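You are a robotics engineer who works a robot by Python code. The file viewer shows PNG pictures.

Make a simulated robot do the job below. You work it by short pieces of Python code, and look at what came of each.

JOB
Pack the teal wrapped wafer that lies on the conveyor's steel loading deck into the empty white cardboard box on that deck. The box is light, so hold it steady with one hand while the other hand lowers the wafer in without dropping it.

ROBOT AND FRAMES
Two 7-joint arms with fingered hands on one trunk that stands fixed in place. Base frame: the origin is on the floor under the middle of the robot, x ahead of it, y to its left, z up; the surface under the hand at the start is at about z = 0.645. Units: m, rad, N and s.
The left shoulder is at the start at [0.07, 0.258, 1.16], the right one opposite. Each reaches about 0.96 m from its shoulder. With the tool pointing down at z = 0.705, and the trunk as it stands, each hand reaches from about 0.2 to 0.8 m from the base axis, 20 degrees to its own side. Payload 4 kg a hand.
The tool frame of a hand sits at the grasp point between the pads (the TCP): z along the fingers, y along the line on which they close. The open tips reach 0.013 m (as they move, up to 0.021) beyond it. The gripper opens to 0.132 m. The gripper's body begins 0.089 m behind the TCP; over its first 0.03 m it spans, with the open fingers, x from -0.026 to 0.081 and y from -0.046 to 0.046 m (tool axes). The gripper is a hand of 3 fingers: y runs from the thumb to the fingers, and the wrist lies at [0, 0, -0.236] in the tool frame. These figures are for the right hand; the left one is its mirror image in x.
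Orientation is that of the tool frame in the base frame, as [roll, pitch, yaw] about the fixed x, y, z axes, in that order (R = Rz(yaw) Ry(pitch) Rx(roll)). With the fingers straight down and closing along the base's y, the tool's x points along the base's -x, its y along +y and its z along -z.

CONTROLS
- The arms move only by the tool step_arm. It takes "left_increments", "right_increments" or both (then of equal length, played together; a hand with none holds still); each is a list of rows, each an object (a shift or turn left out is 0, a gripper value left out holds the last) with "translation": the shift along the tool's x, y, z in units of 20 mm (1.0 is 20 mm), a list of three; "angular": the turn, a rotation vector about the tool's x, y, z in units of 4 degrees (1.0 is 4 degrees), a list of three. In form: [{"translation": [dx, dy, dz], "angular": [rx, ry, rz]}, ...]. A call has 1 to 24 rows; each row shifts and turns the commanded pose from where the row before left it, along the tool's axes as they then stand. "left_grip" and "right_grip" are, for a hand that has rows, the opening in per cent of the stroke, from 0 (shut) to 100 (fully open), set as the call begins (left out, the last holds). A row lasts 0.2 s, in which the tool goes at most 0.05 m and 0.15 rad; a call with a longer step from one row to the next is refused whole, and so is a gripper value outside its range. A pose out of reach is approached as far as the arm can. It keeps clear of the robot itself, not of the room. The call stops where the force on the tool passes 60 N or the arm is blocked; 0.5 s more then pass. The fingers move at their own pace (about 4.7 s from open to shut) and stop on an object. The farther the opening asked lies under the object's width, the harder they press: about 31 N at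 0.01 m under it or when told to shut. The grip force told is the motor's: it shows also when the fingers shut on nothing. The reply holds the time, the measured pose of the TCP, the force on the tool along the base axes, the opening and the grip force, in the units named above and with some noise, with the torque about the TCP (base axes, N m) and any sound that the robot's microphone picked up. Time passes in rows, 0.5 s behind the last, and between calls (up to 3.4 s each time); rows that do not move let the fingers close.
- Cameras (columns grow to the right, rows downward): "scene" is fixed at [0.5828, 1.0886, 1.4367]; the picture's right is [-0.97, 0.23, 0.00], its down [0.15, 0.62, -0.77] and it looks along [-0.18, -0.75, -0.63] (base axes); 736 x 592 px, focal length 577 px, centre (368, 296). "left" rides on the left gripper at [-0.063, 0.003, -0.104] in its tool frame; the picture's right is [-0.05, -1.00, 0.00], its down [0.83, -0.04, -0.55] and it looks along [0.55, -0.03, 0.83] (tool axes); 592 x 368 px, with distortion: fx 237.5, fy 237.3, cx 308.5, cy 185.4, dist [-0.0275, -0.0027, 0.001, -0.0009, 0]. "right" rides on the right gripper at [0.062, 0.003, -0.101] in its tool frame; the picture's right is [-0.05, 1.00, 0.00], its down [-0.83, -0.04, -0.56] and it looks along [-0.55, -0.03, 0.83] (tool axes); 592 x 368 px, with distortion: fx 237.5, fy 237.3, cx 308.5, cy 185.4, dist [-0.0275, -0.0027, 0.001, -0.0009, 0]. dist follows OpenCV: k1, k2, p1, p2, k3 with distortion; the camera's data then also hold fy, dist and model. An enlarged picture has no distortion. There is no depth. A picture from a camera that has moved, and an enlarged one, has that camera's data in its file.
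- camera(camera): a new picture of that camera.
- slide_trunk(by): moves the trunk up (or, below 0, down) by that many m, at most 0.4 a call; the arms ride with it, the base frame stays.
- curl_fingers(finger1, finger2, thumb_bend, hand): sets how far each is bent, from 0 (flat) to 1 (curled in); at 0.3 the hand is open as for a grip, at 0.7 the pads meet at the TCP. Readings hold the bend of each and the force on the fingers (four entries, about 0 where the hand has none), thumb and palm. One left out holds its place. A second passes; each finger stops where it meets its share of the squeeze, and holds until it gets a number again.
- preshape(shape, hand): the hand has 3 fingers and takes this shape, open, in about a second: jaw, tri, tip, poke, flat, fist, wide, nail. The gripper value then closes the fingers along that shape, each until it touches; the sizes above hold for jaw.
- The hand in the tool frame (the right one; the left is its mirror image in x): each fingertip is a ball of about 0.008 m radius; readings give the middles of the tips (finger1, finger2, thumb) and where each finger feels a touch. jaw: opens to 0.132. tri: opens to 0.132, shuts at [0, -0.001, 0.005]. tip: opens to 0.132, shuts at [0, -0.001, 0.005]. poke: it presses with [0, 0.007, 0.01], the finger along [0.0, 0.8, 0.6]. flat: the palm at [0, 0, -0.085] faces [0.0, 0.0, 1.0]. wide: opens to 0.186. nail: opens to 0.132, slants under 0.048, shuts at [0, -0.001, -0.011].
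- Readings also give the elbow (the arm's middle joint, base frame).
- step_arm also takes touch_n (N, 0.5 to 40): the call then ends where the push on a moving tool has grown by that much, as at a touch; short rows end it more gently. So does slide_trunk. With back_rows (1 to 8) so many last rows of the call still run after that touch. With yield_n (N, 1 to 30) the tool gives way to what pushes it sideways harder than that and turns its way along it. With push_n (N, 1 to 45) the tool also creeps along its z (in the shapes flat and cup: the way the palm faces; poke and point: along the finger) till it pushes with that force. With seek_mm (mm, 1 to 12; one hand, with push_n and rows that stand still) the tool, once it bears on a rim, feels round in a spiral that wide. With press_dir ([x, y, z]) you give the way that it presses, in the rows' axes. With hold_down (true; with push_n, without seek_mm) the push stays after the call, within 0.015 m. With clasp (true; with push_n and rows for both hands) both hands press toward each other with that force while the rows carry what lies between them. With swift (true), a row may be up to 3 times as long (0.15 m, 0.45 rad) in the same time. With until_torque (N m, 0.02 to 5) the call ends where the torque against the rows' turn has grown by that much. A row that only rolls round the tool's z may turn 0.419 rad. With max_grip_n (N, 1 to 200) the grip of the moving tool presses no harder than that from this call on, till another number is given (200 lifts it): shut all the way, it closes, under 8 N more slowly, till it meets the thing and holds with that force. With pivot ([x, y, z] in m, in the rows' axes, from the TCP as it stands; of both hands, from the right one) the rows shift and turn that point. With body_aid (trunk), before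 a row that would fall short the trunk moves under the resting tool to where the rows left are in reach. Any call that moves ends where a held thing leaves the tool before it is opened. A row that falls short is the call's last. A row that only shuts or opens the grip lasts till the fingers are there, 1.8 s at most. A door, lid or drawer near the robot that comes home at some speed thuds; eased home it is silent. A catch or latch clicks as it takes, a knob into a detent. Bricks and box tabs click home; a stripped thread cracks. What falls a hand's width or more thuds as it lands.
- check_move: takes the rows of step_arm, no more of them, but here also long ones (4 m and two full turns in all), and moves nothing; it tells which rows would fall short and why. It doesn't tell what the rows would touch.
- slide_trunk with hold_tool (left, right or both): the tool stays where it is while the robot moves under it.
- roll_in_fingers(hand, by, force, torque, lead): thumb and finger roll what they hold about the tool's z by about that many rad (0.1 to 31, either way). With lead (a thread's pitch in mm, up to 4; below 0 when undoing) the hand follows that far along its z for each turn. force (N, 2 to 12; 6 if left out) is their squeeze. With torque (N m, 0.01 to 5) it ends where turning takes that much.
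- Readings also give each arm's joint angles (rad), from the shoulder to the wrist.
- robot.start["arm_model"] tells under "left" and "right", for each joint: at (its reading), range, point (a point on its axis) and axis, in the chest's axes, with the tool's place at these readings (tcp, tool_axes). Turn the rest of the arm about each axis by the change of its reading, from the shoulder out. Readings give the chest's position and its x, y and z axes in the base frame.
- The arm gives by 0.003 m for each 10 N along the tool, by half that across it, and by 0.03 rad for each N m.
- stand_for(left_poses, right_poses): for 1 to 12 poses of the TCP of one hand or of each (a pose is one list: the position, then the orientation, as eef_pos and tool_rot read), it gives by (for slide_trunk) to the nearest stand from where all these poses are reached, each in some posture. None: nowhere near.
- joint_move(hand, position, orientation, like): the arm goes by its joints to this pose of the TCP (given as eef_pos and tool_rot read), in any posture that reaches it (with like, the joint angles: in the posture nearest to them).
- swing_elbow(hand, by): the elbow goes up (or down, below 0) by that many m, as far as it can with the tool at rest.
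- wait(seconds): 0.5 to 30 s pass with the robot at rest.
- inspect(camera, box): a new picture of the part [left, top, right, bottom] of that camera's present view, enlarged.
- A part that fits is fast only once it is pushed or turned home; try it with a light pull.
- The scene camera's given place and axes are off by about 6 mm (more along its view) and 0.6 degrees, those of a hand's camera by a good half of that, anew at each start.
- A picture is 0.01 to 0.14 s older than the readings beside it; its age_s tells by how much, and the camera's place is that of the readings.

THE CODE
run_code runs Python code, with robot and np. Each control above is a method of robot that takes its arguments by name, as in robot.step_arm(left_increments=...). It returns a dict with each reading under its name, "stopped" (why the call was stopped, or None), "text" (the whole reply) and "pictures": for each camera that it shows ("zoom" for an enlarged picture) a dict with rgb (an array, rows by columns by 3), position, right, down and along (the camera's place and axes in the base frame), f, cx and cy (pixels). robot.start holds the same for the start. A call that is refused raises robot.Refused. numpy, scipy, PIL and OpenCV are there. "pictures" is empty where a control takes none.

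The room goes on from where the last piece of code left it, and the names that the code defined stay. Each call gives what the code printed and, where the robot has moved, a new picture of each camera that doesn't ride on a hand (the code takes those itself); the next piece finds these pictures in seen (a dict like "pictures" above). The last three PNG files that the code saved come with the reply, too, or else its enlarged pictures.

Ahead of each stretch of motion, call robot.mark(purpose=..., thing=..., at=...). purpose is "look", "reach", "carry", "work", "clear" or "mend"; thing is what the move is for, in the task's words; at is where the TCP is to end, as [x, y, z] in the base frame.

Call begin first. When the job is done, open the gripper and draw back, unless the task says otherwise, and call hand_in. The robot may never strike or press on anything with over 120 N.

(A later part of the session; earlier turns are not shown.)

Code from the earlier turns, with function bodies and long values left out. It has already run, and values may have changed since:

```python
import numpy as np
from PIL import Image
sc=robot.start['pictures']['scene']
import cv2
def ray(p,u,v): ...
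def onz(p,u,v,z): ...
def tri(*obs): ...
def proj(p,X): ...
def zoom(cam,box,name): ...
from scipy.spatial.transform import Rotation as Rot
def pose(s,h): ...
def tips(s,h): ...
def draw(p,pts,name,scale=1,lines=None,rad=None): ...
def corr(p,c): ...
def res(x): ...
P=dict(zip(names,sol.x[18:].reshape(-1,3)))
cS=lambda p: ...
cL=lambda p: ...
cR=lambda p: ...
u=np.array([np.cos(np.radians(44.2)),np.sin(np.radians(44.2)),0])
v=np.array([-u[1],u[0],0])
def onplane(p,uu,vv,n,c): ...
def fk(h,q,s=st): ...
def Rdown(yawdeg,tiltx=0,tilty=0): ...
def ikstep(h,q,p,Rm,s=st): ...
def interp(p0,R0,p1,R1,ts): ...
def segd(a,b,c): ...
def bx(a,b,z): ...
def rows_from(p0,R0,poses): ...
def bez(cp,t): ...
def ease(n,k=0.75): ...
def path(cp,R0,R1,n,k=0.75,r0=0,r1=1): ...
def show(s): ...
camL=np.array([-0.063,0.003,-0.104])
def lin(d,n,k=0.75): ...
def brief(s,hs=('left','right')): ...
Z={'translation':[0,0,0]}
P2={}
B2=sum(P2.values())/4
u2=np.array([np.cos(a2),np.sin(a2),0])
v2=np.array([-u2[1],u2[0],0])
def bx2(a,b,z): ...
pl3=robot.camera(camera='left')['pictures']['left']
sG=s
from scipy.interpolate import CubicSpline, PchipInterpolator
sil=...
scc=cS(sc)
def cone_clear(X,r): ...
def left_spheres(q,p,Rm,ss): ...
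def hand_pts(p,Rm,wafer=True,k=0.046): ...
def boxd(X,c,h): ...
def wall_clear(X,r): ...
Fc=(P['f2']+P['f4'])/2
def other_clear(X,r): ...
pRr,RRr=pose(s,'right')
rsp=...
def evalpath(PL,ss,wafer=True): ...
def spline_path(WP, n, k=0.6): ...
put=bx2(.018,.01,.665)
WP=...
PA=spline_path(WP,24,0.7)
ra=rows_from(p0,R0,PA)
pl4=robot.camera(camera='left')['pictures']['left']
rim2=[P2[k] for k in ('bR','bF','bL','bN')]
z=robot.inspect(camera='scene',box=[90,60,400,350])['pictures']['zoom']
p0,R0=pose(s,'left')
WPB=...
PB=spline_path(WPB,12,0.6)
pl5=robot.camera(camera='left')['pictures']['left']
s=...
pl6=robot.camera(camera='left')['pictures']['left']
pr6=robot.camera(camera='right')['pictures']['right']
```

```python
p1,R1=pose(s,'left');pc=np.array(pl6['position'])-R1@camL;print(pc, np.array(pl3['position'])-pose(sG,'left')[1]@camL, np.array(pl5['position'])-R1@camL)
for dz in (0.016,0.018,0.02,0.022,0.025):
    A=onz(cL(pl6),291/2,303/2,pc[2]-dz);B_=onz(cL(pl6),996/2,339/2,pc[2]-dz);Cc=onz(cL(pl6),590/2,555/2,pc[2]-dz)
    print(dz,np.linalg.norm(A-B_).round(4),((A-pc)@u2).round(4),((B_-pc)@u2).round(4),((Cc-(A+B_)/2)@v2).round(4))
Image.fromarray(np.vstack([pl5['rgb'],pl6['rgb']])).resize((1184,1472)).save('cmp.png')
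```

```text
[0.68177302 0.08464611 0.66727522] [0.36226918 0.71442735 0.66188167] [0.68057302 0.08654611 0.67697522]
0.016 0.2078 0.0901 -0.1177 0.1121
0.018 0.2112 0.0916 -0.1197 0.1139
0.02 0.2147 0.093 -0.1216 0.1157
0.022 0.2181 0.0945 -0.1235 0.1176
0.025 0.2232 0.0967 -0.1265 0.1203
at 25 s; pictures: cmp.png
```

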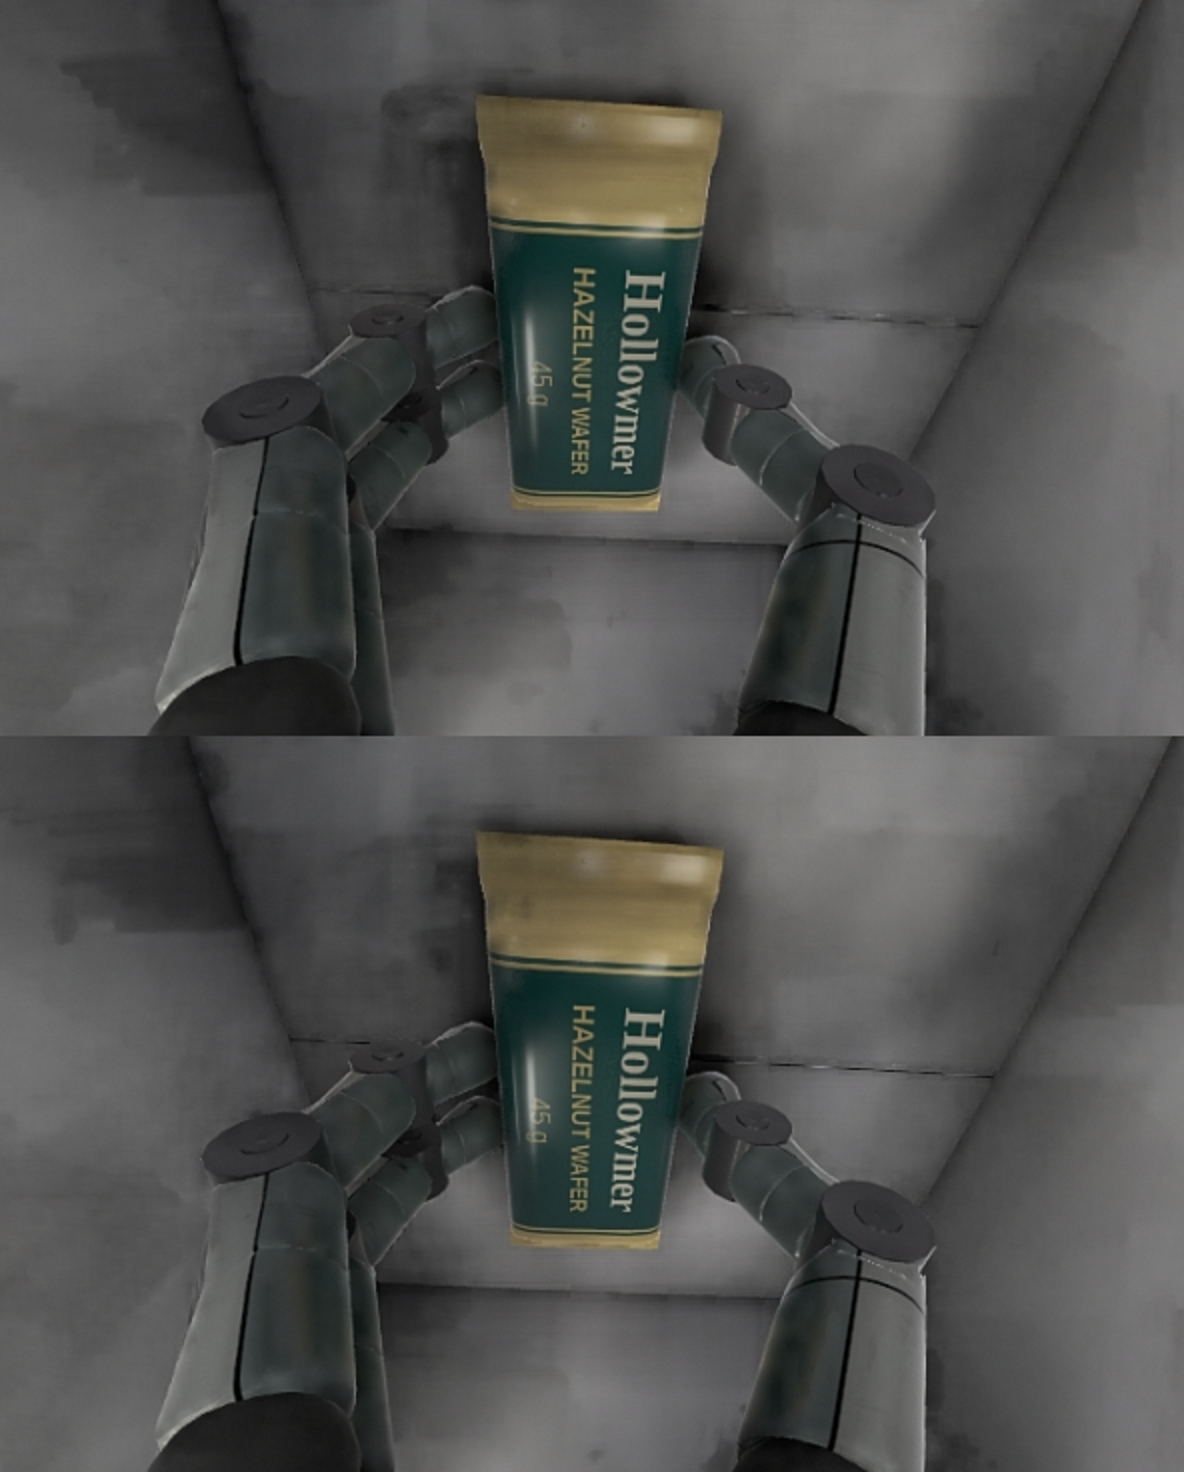

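```python
endL=bx2(.03,.13,.935)
def outpath(ss):
    p0,R0=pose(ss,'left')
    WPC=[[*p0,45,0,0.3],[*(p0+[0,0,.04]),45,0.3,-4],[*bx2(.018,.005,.76),45,2.5,-19],[*bx2(.02,.01,.82),45,5,-31],[*bx2(.022,.04,.878),45,6,-35],[*endL,45,6,-35]]
    return p0,R0,spline_path(WPC,14,0.6)
_,_,PC=outpath(s);evalpath(PC,s,False)
robot.mark(purpose='clear',thing='teal wrapped wafer',at=[float(x) for x in endL])
s=robot.step_arm(left_increments=[Z],left_grip=50);brief(s)
if s['left_finger_gap']>0.06:
    p0,R0,PC=outpath(s)
    s=robot.step_arm(left_increments=rows_from(p0,R0,PC));brief(s)
pl7=robot.camera(camera='left')['pictures']['left'];pr7=robot.camera(camera='right')['pictures']['right']
draw(pl7,[],'l7.png',2);draw(pr7,[],'r7.png',2)
```

```text
[0.018 0.009 0.681] tilt  0.4 cone 0.090 wall 0.030 other 0.061 right 0.044 [0.38 0.29 1.02] [-1.93  1.31 -1.87]
[0.018 0.009 0.699] tilt  2.4 cone 0.080 wall 0.030 other 0.063 right 0.043 [0.38 0.31 1.03] [-1.93  1.31 -1.83]
[0.018 0.008 0.72 ] tilt  6.4 cone 0.071 wall 0.030 other 0.067 right 0.040 [0.38 0.33 1.03] [-1.91  1.29 -1.79]
[0.018 0.006 0.745] tilt 14.7 cone 0.066 wall 0.028 other 0.067 right 0.040 [0.36 0.37 1.03] [-1.89  1.2  -1.77]
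[0.018 0.005 0.773] tilt 22.2 cone 0.062 wall 0.027 other 0.072 right 0.035 [0.35 0.4  1.03] [-1.85  1.12 -1.78]
[0.019 0.008 0.802] tilt 28.6 cone 0.058 wall 0.031 other 0.084 right 0.030 [0.34 0.42 1.03] [-1.81  1.05 -1.8 ]
[0.02  0.013 0.831] tilt 32.5 cone 0.049 wall 0.034 other 0.102 right 0.037 [0.33 0.44 1.03] [-1.77  1.03 -1.81]
[0.021 0.026 0.858] tilt 34.7 cone 0.041 wall 0.041 other 0.122 right 0.034 [0.32 0.46 1.04] [-1.74  1.03 -1.81]
[0.022 0.043 0.882] tilt 35.4 cone 0.034 wall 0.056 other 0.142 right 0.042 [0.31 0.48 1.05] [-1.71  1.05 -1.79]
[0.024 0.063 0.9  ] tilt 35.4 cone 0.030 wall 0.071 other 0.158 right 0.049 [0.29 0.49 1.06] [-1.69  1.08 -1.78]
[0.026 0.084 0.915] tilt 35.4 cone 0.031 wall 0.078 other 0.170 right 0.059 [0.28 0.51 1.06] [-1.66  1.09 -1.78]
[0.027 0.103 0.925] tilt 35.4 cone 0.032 wall 0.084 other 0.179 right 0.071 [0.27 0.52 1.07] [-1.63  1.1  -1.78]
[0.029 0.118 0.931] tilt 35.4 cone 0.035 wall 0.091 other 0.185 right 0.076 [0.26 0.53 1.07] [-1.61  1.11 -1.79]
[0.03  0.13  0.935] tilt 35.4 cone 0.039 wall 0.096 other 0.188 right 0.080 [0.25 0.54 1.08] [-1.59  1.11 -1.8 ]
t 26.9 stopped: None
  left eef_pos=[0.6811, 0.0857, 0.6692] tool_rot=[3.14, -0.004, 2.357] ft_force=[-0.2, -1.1, 0.7] ft_torque=[0.04, 0.03, -0.01] finger_gap=0.0647 grip_force=0.1 finger forces=[0.0, 0.0, 0.0, 0.0, 0.0, 0.0] fingertips=[[-0.0116, 0.0407, 0.0055], [0.0127, 0.0399, 0.0051], [0.0003, -0.0426, 0.0041]] elbow=[0.3809, 0.282, 1.0183]
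  right eef_pos=[0.5771, 0.0136, 0.7944] tool_rot=[3.036, -0.001, 2.348] ft_force=[0.3, 0.7, 0.3] ft_torque=[-0.03, -0.05, -0.08] finger_gap=0.0 grip_force=7.3 finger forces=[4.3, 3.0, 0.1, 0.1, 7.0, 0.1] fingertips=[[0.0117, 0.0059, 0.0061], [-0.0121, 0.0061, 0.0062], [0.0, -0.0101, 0.0036]] elbow=[0.3826, -0.3495, 1.0543]
   ['left_mean force: [-0.03, 0.06, -0.02]', 'right_mean force: [0.41, -0.02, 0.47]', 'right_touch: [[0.0111, 0.0006, 0.0056], [-0.012, 0.0, 0.0049], [0.0004, -0.0032, 0.0046]]', "left joints allow a turn about the tool's z of: [1.047, -4.887]", 'trunk travel left (down, up): [-0.196, 0.265]', 'chest position: [0.0355, 0.0008, 1.1667]']
t 30.1 stopped: None
  left eef_pos=[0.6029, 0.1806, 0.9351] tool_rot=[-3.037, 0.603, 2.357] ft_force=[-0.2, -0.3, 0.7] ft_torque=[0.0, 0.02, 0.02] finger_gap=0.0648 grip_force=0.2 finger forces=[0.0, 0.0, 0.1, 0.0, 0.1, 0.0] fingertips=[[-0.0116, 0.0407, 0.0055], [0.0127, 0.0399, 0.0051], [0.0003, -0.0426, 0.0041]] elbow=[0.2456, 0.5378, 1.0774]
  right eef_pos=[0.5773, 0.0133, 0.7956] tool_rot=[3.035, -0.001, 2.35] ft_force=[-0.9, 0.6, -0.5] ft_torque=[0.0, -0.04, 0.0] finger_gap=0.0 grip_force=6.9 finger forces=[4.0, 3.3, 0.1, 0.1, 7.5, 0.0] fingertips=[[0.0117, 0.0059, 0.0061], [-0.0121, 0.0061, 0.0062], [0.0, -0.0101, 0.0036]] elbow=[0.3826, -0.3495, 1.0543]
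   ['right_touch: [[0.0107, -0.0012, 0.0053], [-0.0119, 0.0001, 0.0049], [-0.0002, -0.0033, 0.0038]]', "left joints allow a turn about the tool's z of: [1.222, -4.712]", 'trunk travel left (down, up): [-0.196, 0.265]', 'chest position: [0.0351, 0.0012, 1.1664]']
at 30 s; pictures: scene, l7.png, r7.png
```

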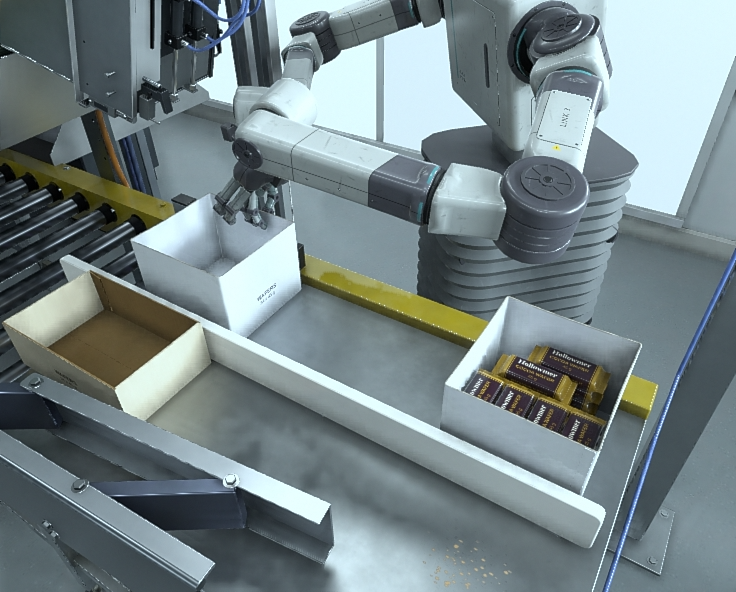

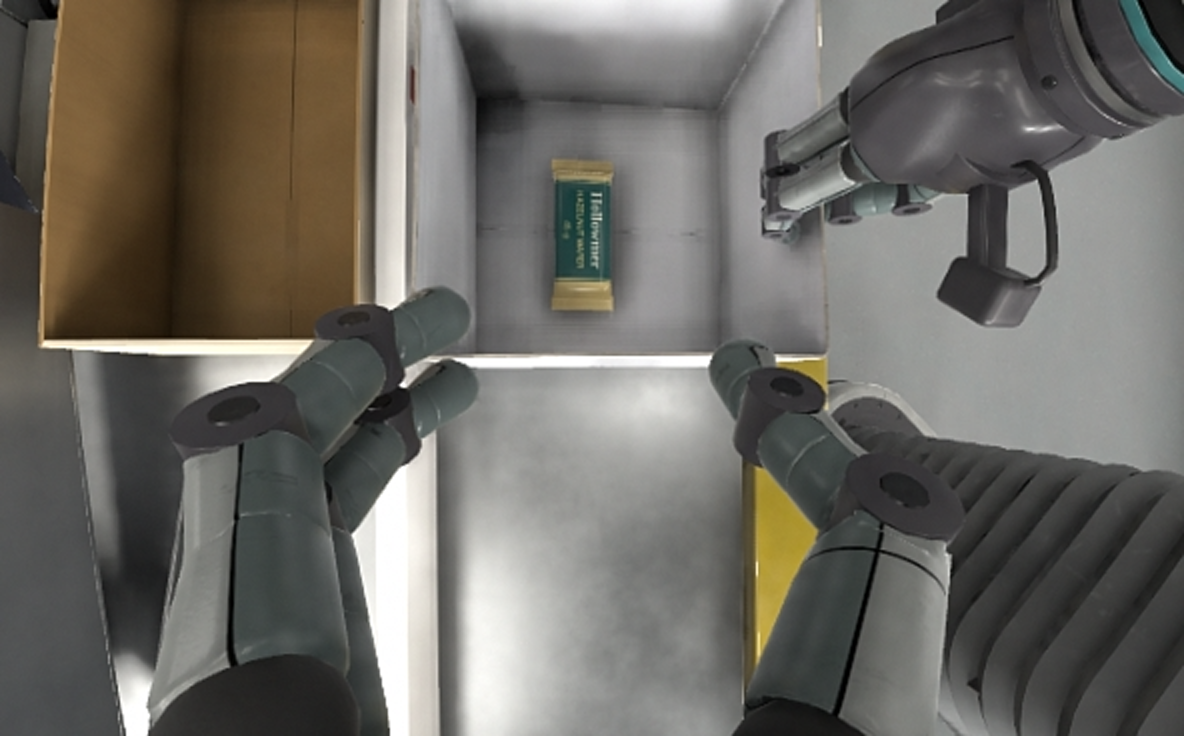

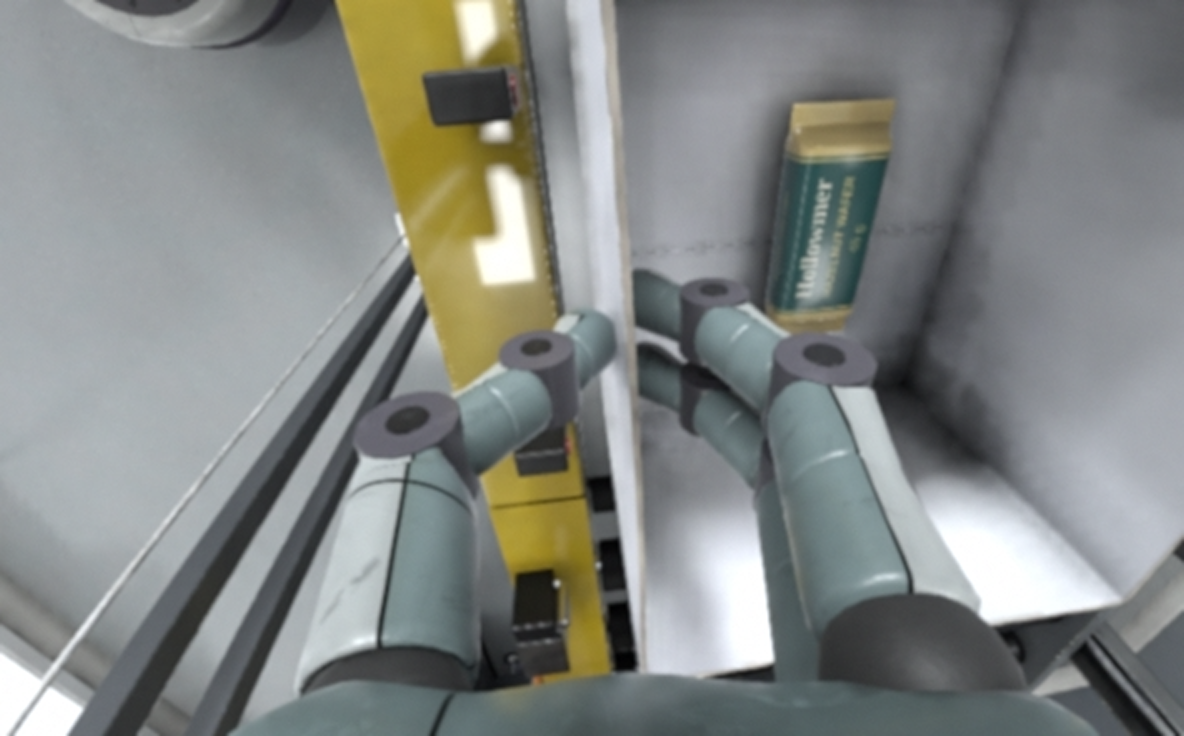

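```python
endR=np.array([0.556,0.004,0.915])
robot.mark(purpose='clear',thing='white cardboard box',at=[float(x) for x in endR])
s=robot.step_arm(right_increments=[Z],right_grip=25);brief(s,['right'])
if s['right_finger_gap']>0.02:
    p0,R0=pose(s,'right')
    PD=path([p0,p0+[0,0,0.07],endR],R0,R0,8)
    s=robot.step_arm(right_increments=rows_from(p0,R0,PD),right_grip=55);brief(s)
pl8=robot.camera(camera='left')['pictures']['left'];pr8=robot.camera(camera='right')['pictures']['right']
draw(pl8,[],'l8.png',2);draw(pr8,[],'r8.png',2)
z=robot.inspect(camera='scene',box=[90,60,400,350])['pictures']['zoom']
draw(cS(z),rim2,'s8.png')
```

```text
t 31.5 stopped: None
  right eef_pos=[0.5773, 0.0133, 0.7958] tool_rot=[3.035, -0.001, 2.35] ft_force=[0.3, 0.0, 0.5] ft_torque=[0.0, -0.04, 0.05] finger_gap=0.0331 grip_force=0.1 finger forces=[0.0, 0.0, 0.0, 0.1, 0.1, 0.1] fingertips=[[0.0123, 0.0241, 0.0058], [-0.0116, 0.0247, 0.0052], [0.0001, -0.0263, 0.0043]] elbow=[0.3826, -0.3495, 1.0543]
   ['left_mean force: [-0.11, -0.04, 0.15]', 'right_mean force: [-0.06, -0.12, 0.07]', "right joints allow a turn about the tool's z of: [2.967, -3.665]", 'trunk travel left (down, up): [-0.196, 0.265]', 'chest position: [0.0351, 0.0013, 1.1664]']
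t 33.5 stopped: None
  left eef_pos=[0.6027, 0.1808, 0.9354] tool_rot=[-3.037, 0.603, 2.357] ft_force=[-1.3, -0.3, -0.4] ft_torque=[-0.01, 0.04, -0.01] finger_gap=0.0648 grip_force=0.1 finger forces=[0.0, 0.0, 0.0, 0.0, 0.1, 0.0] fingertips=[[-0.0116, 0.0407, 0.0055], [0.0127, 0.0399, 0.0051], [0.0003, -0.0426, 0.0041]] elbow=[0.2468, 0.5359, 1.0772]
  right eef_pos=[0.556, 0.0048, 0.914] tool_rot=[3.032, 0.002, 2.349] ft_force=[0.5, 0.9, -0.5] ft_torque=[0.02, 0.0, -0.02] finger_gap=0.0723 grip_force=0.0 finger forces=[0.0, 0.1, 0.1, 0.1, 0.0, 0.0] fingertips=[[0.0126, 0.0442, 0.0049], [-0.0123, 0.0439, 0.0046], [0.0003, -0.0446, 0.004]] elbow=[0.3859, -0.3655, 1.1004]
   ["right joints allow a turn about the tool's z of: [2.443, -3.665]", 'trunk travel left (down, up): [-0.196, 0.265]', 'chest position: [0.0347, 0.0011, 1.1668]']
at 33 s; pictures: scene, l8.png, r8.png, s8.png
```

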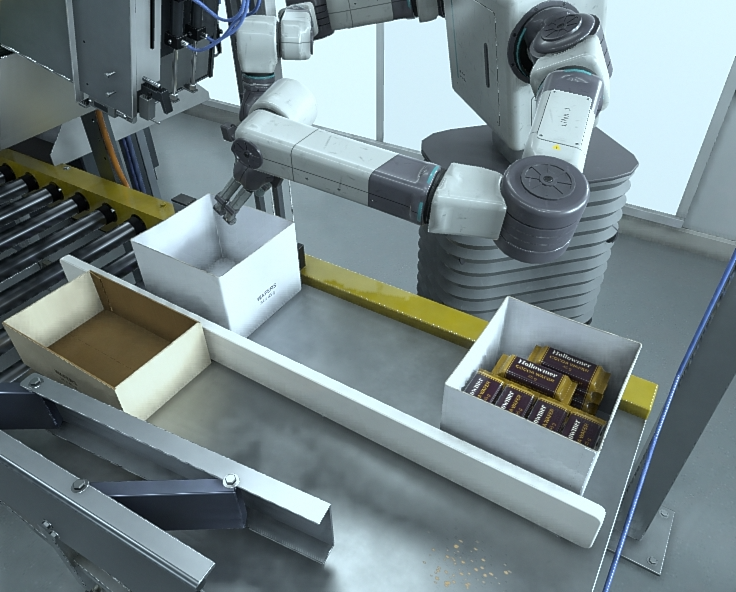

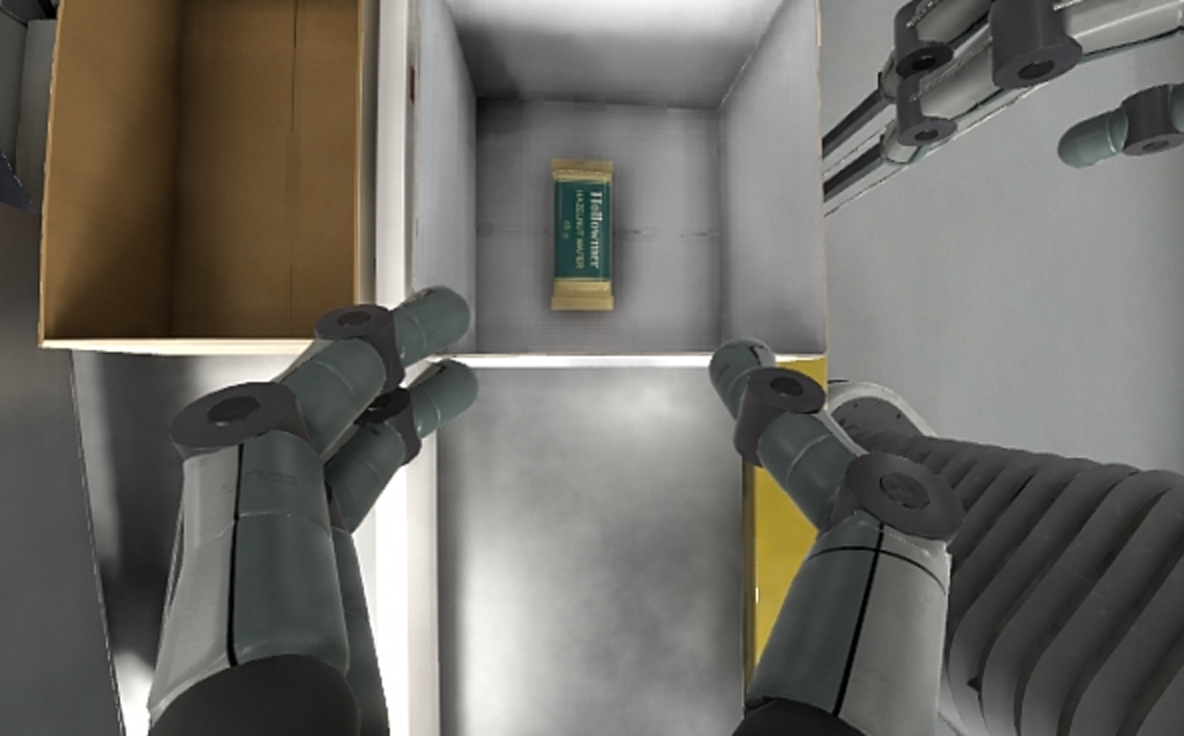

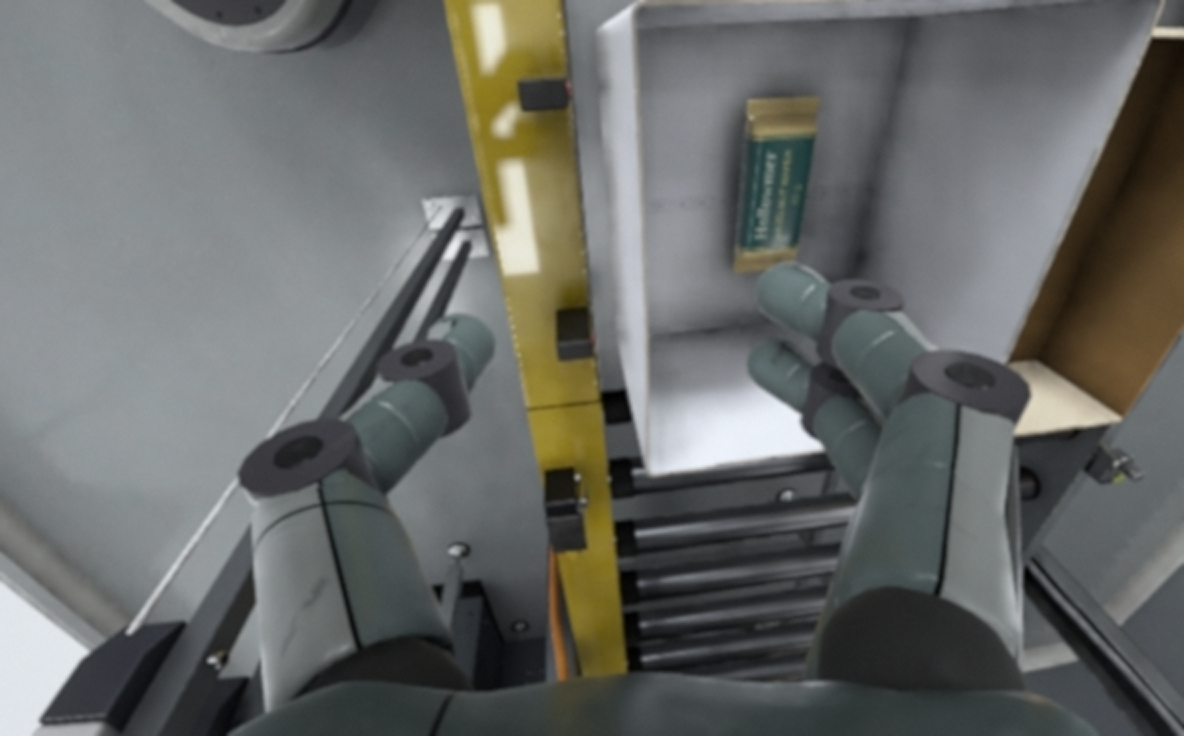

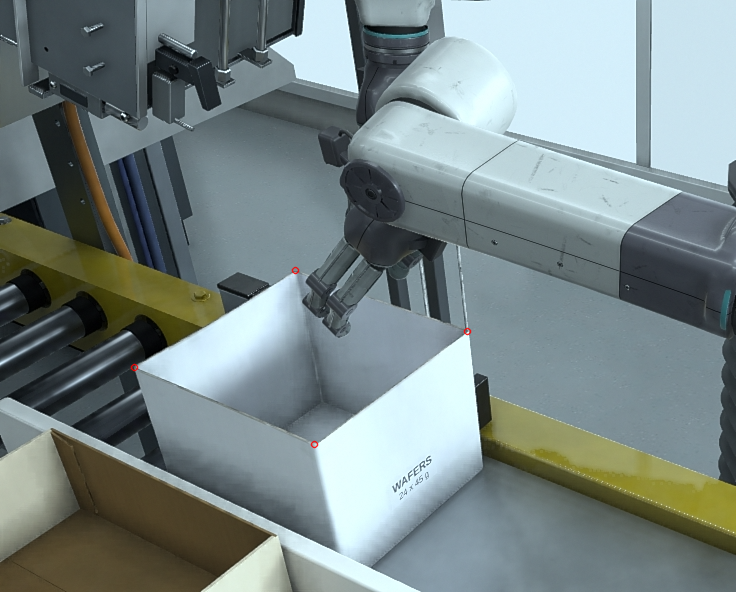

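Request:
hand_in()

```text
Handed in.
```

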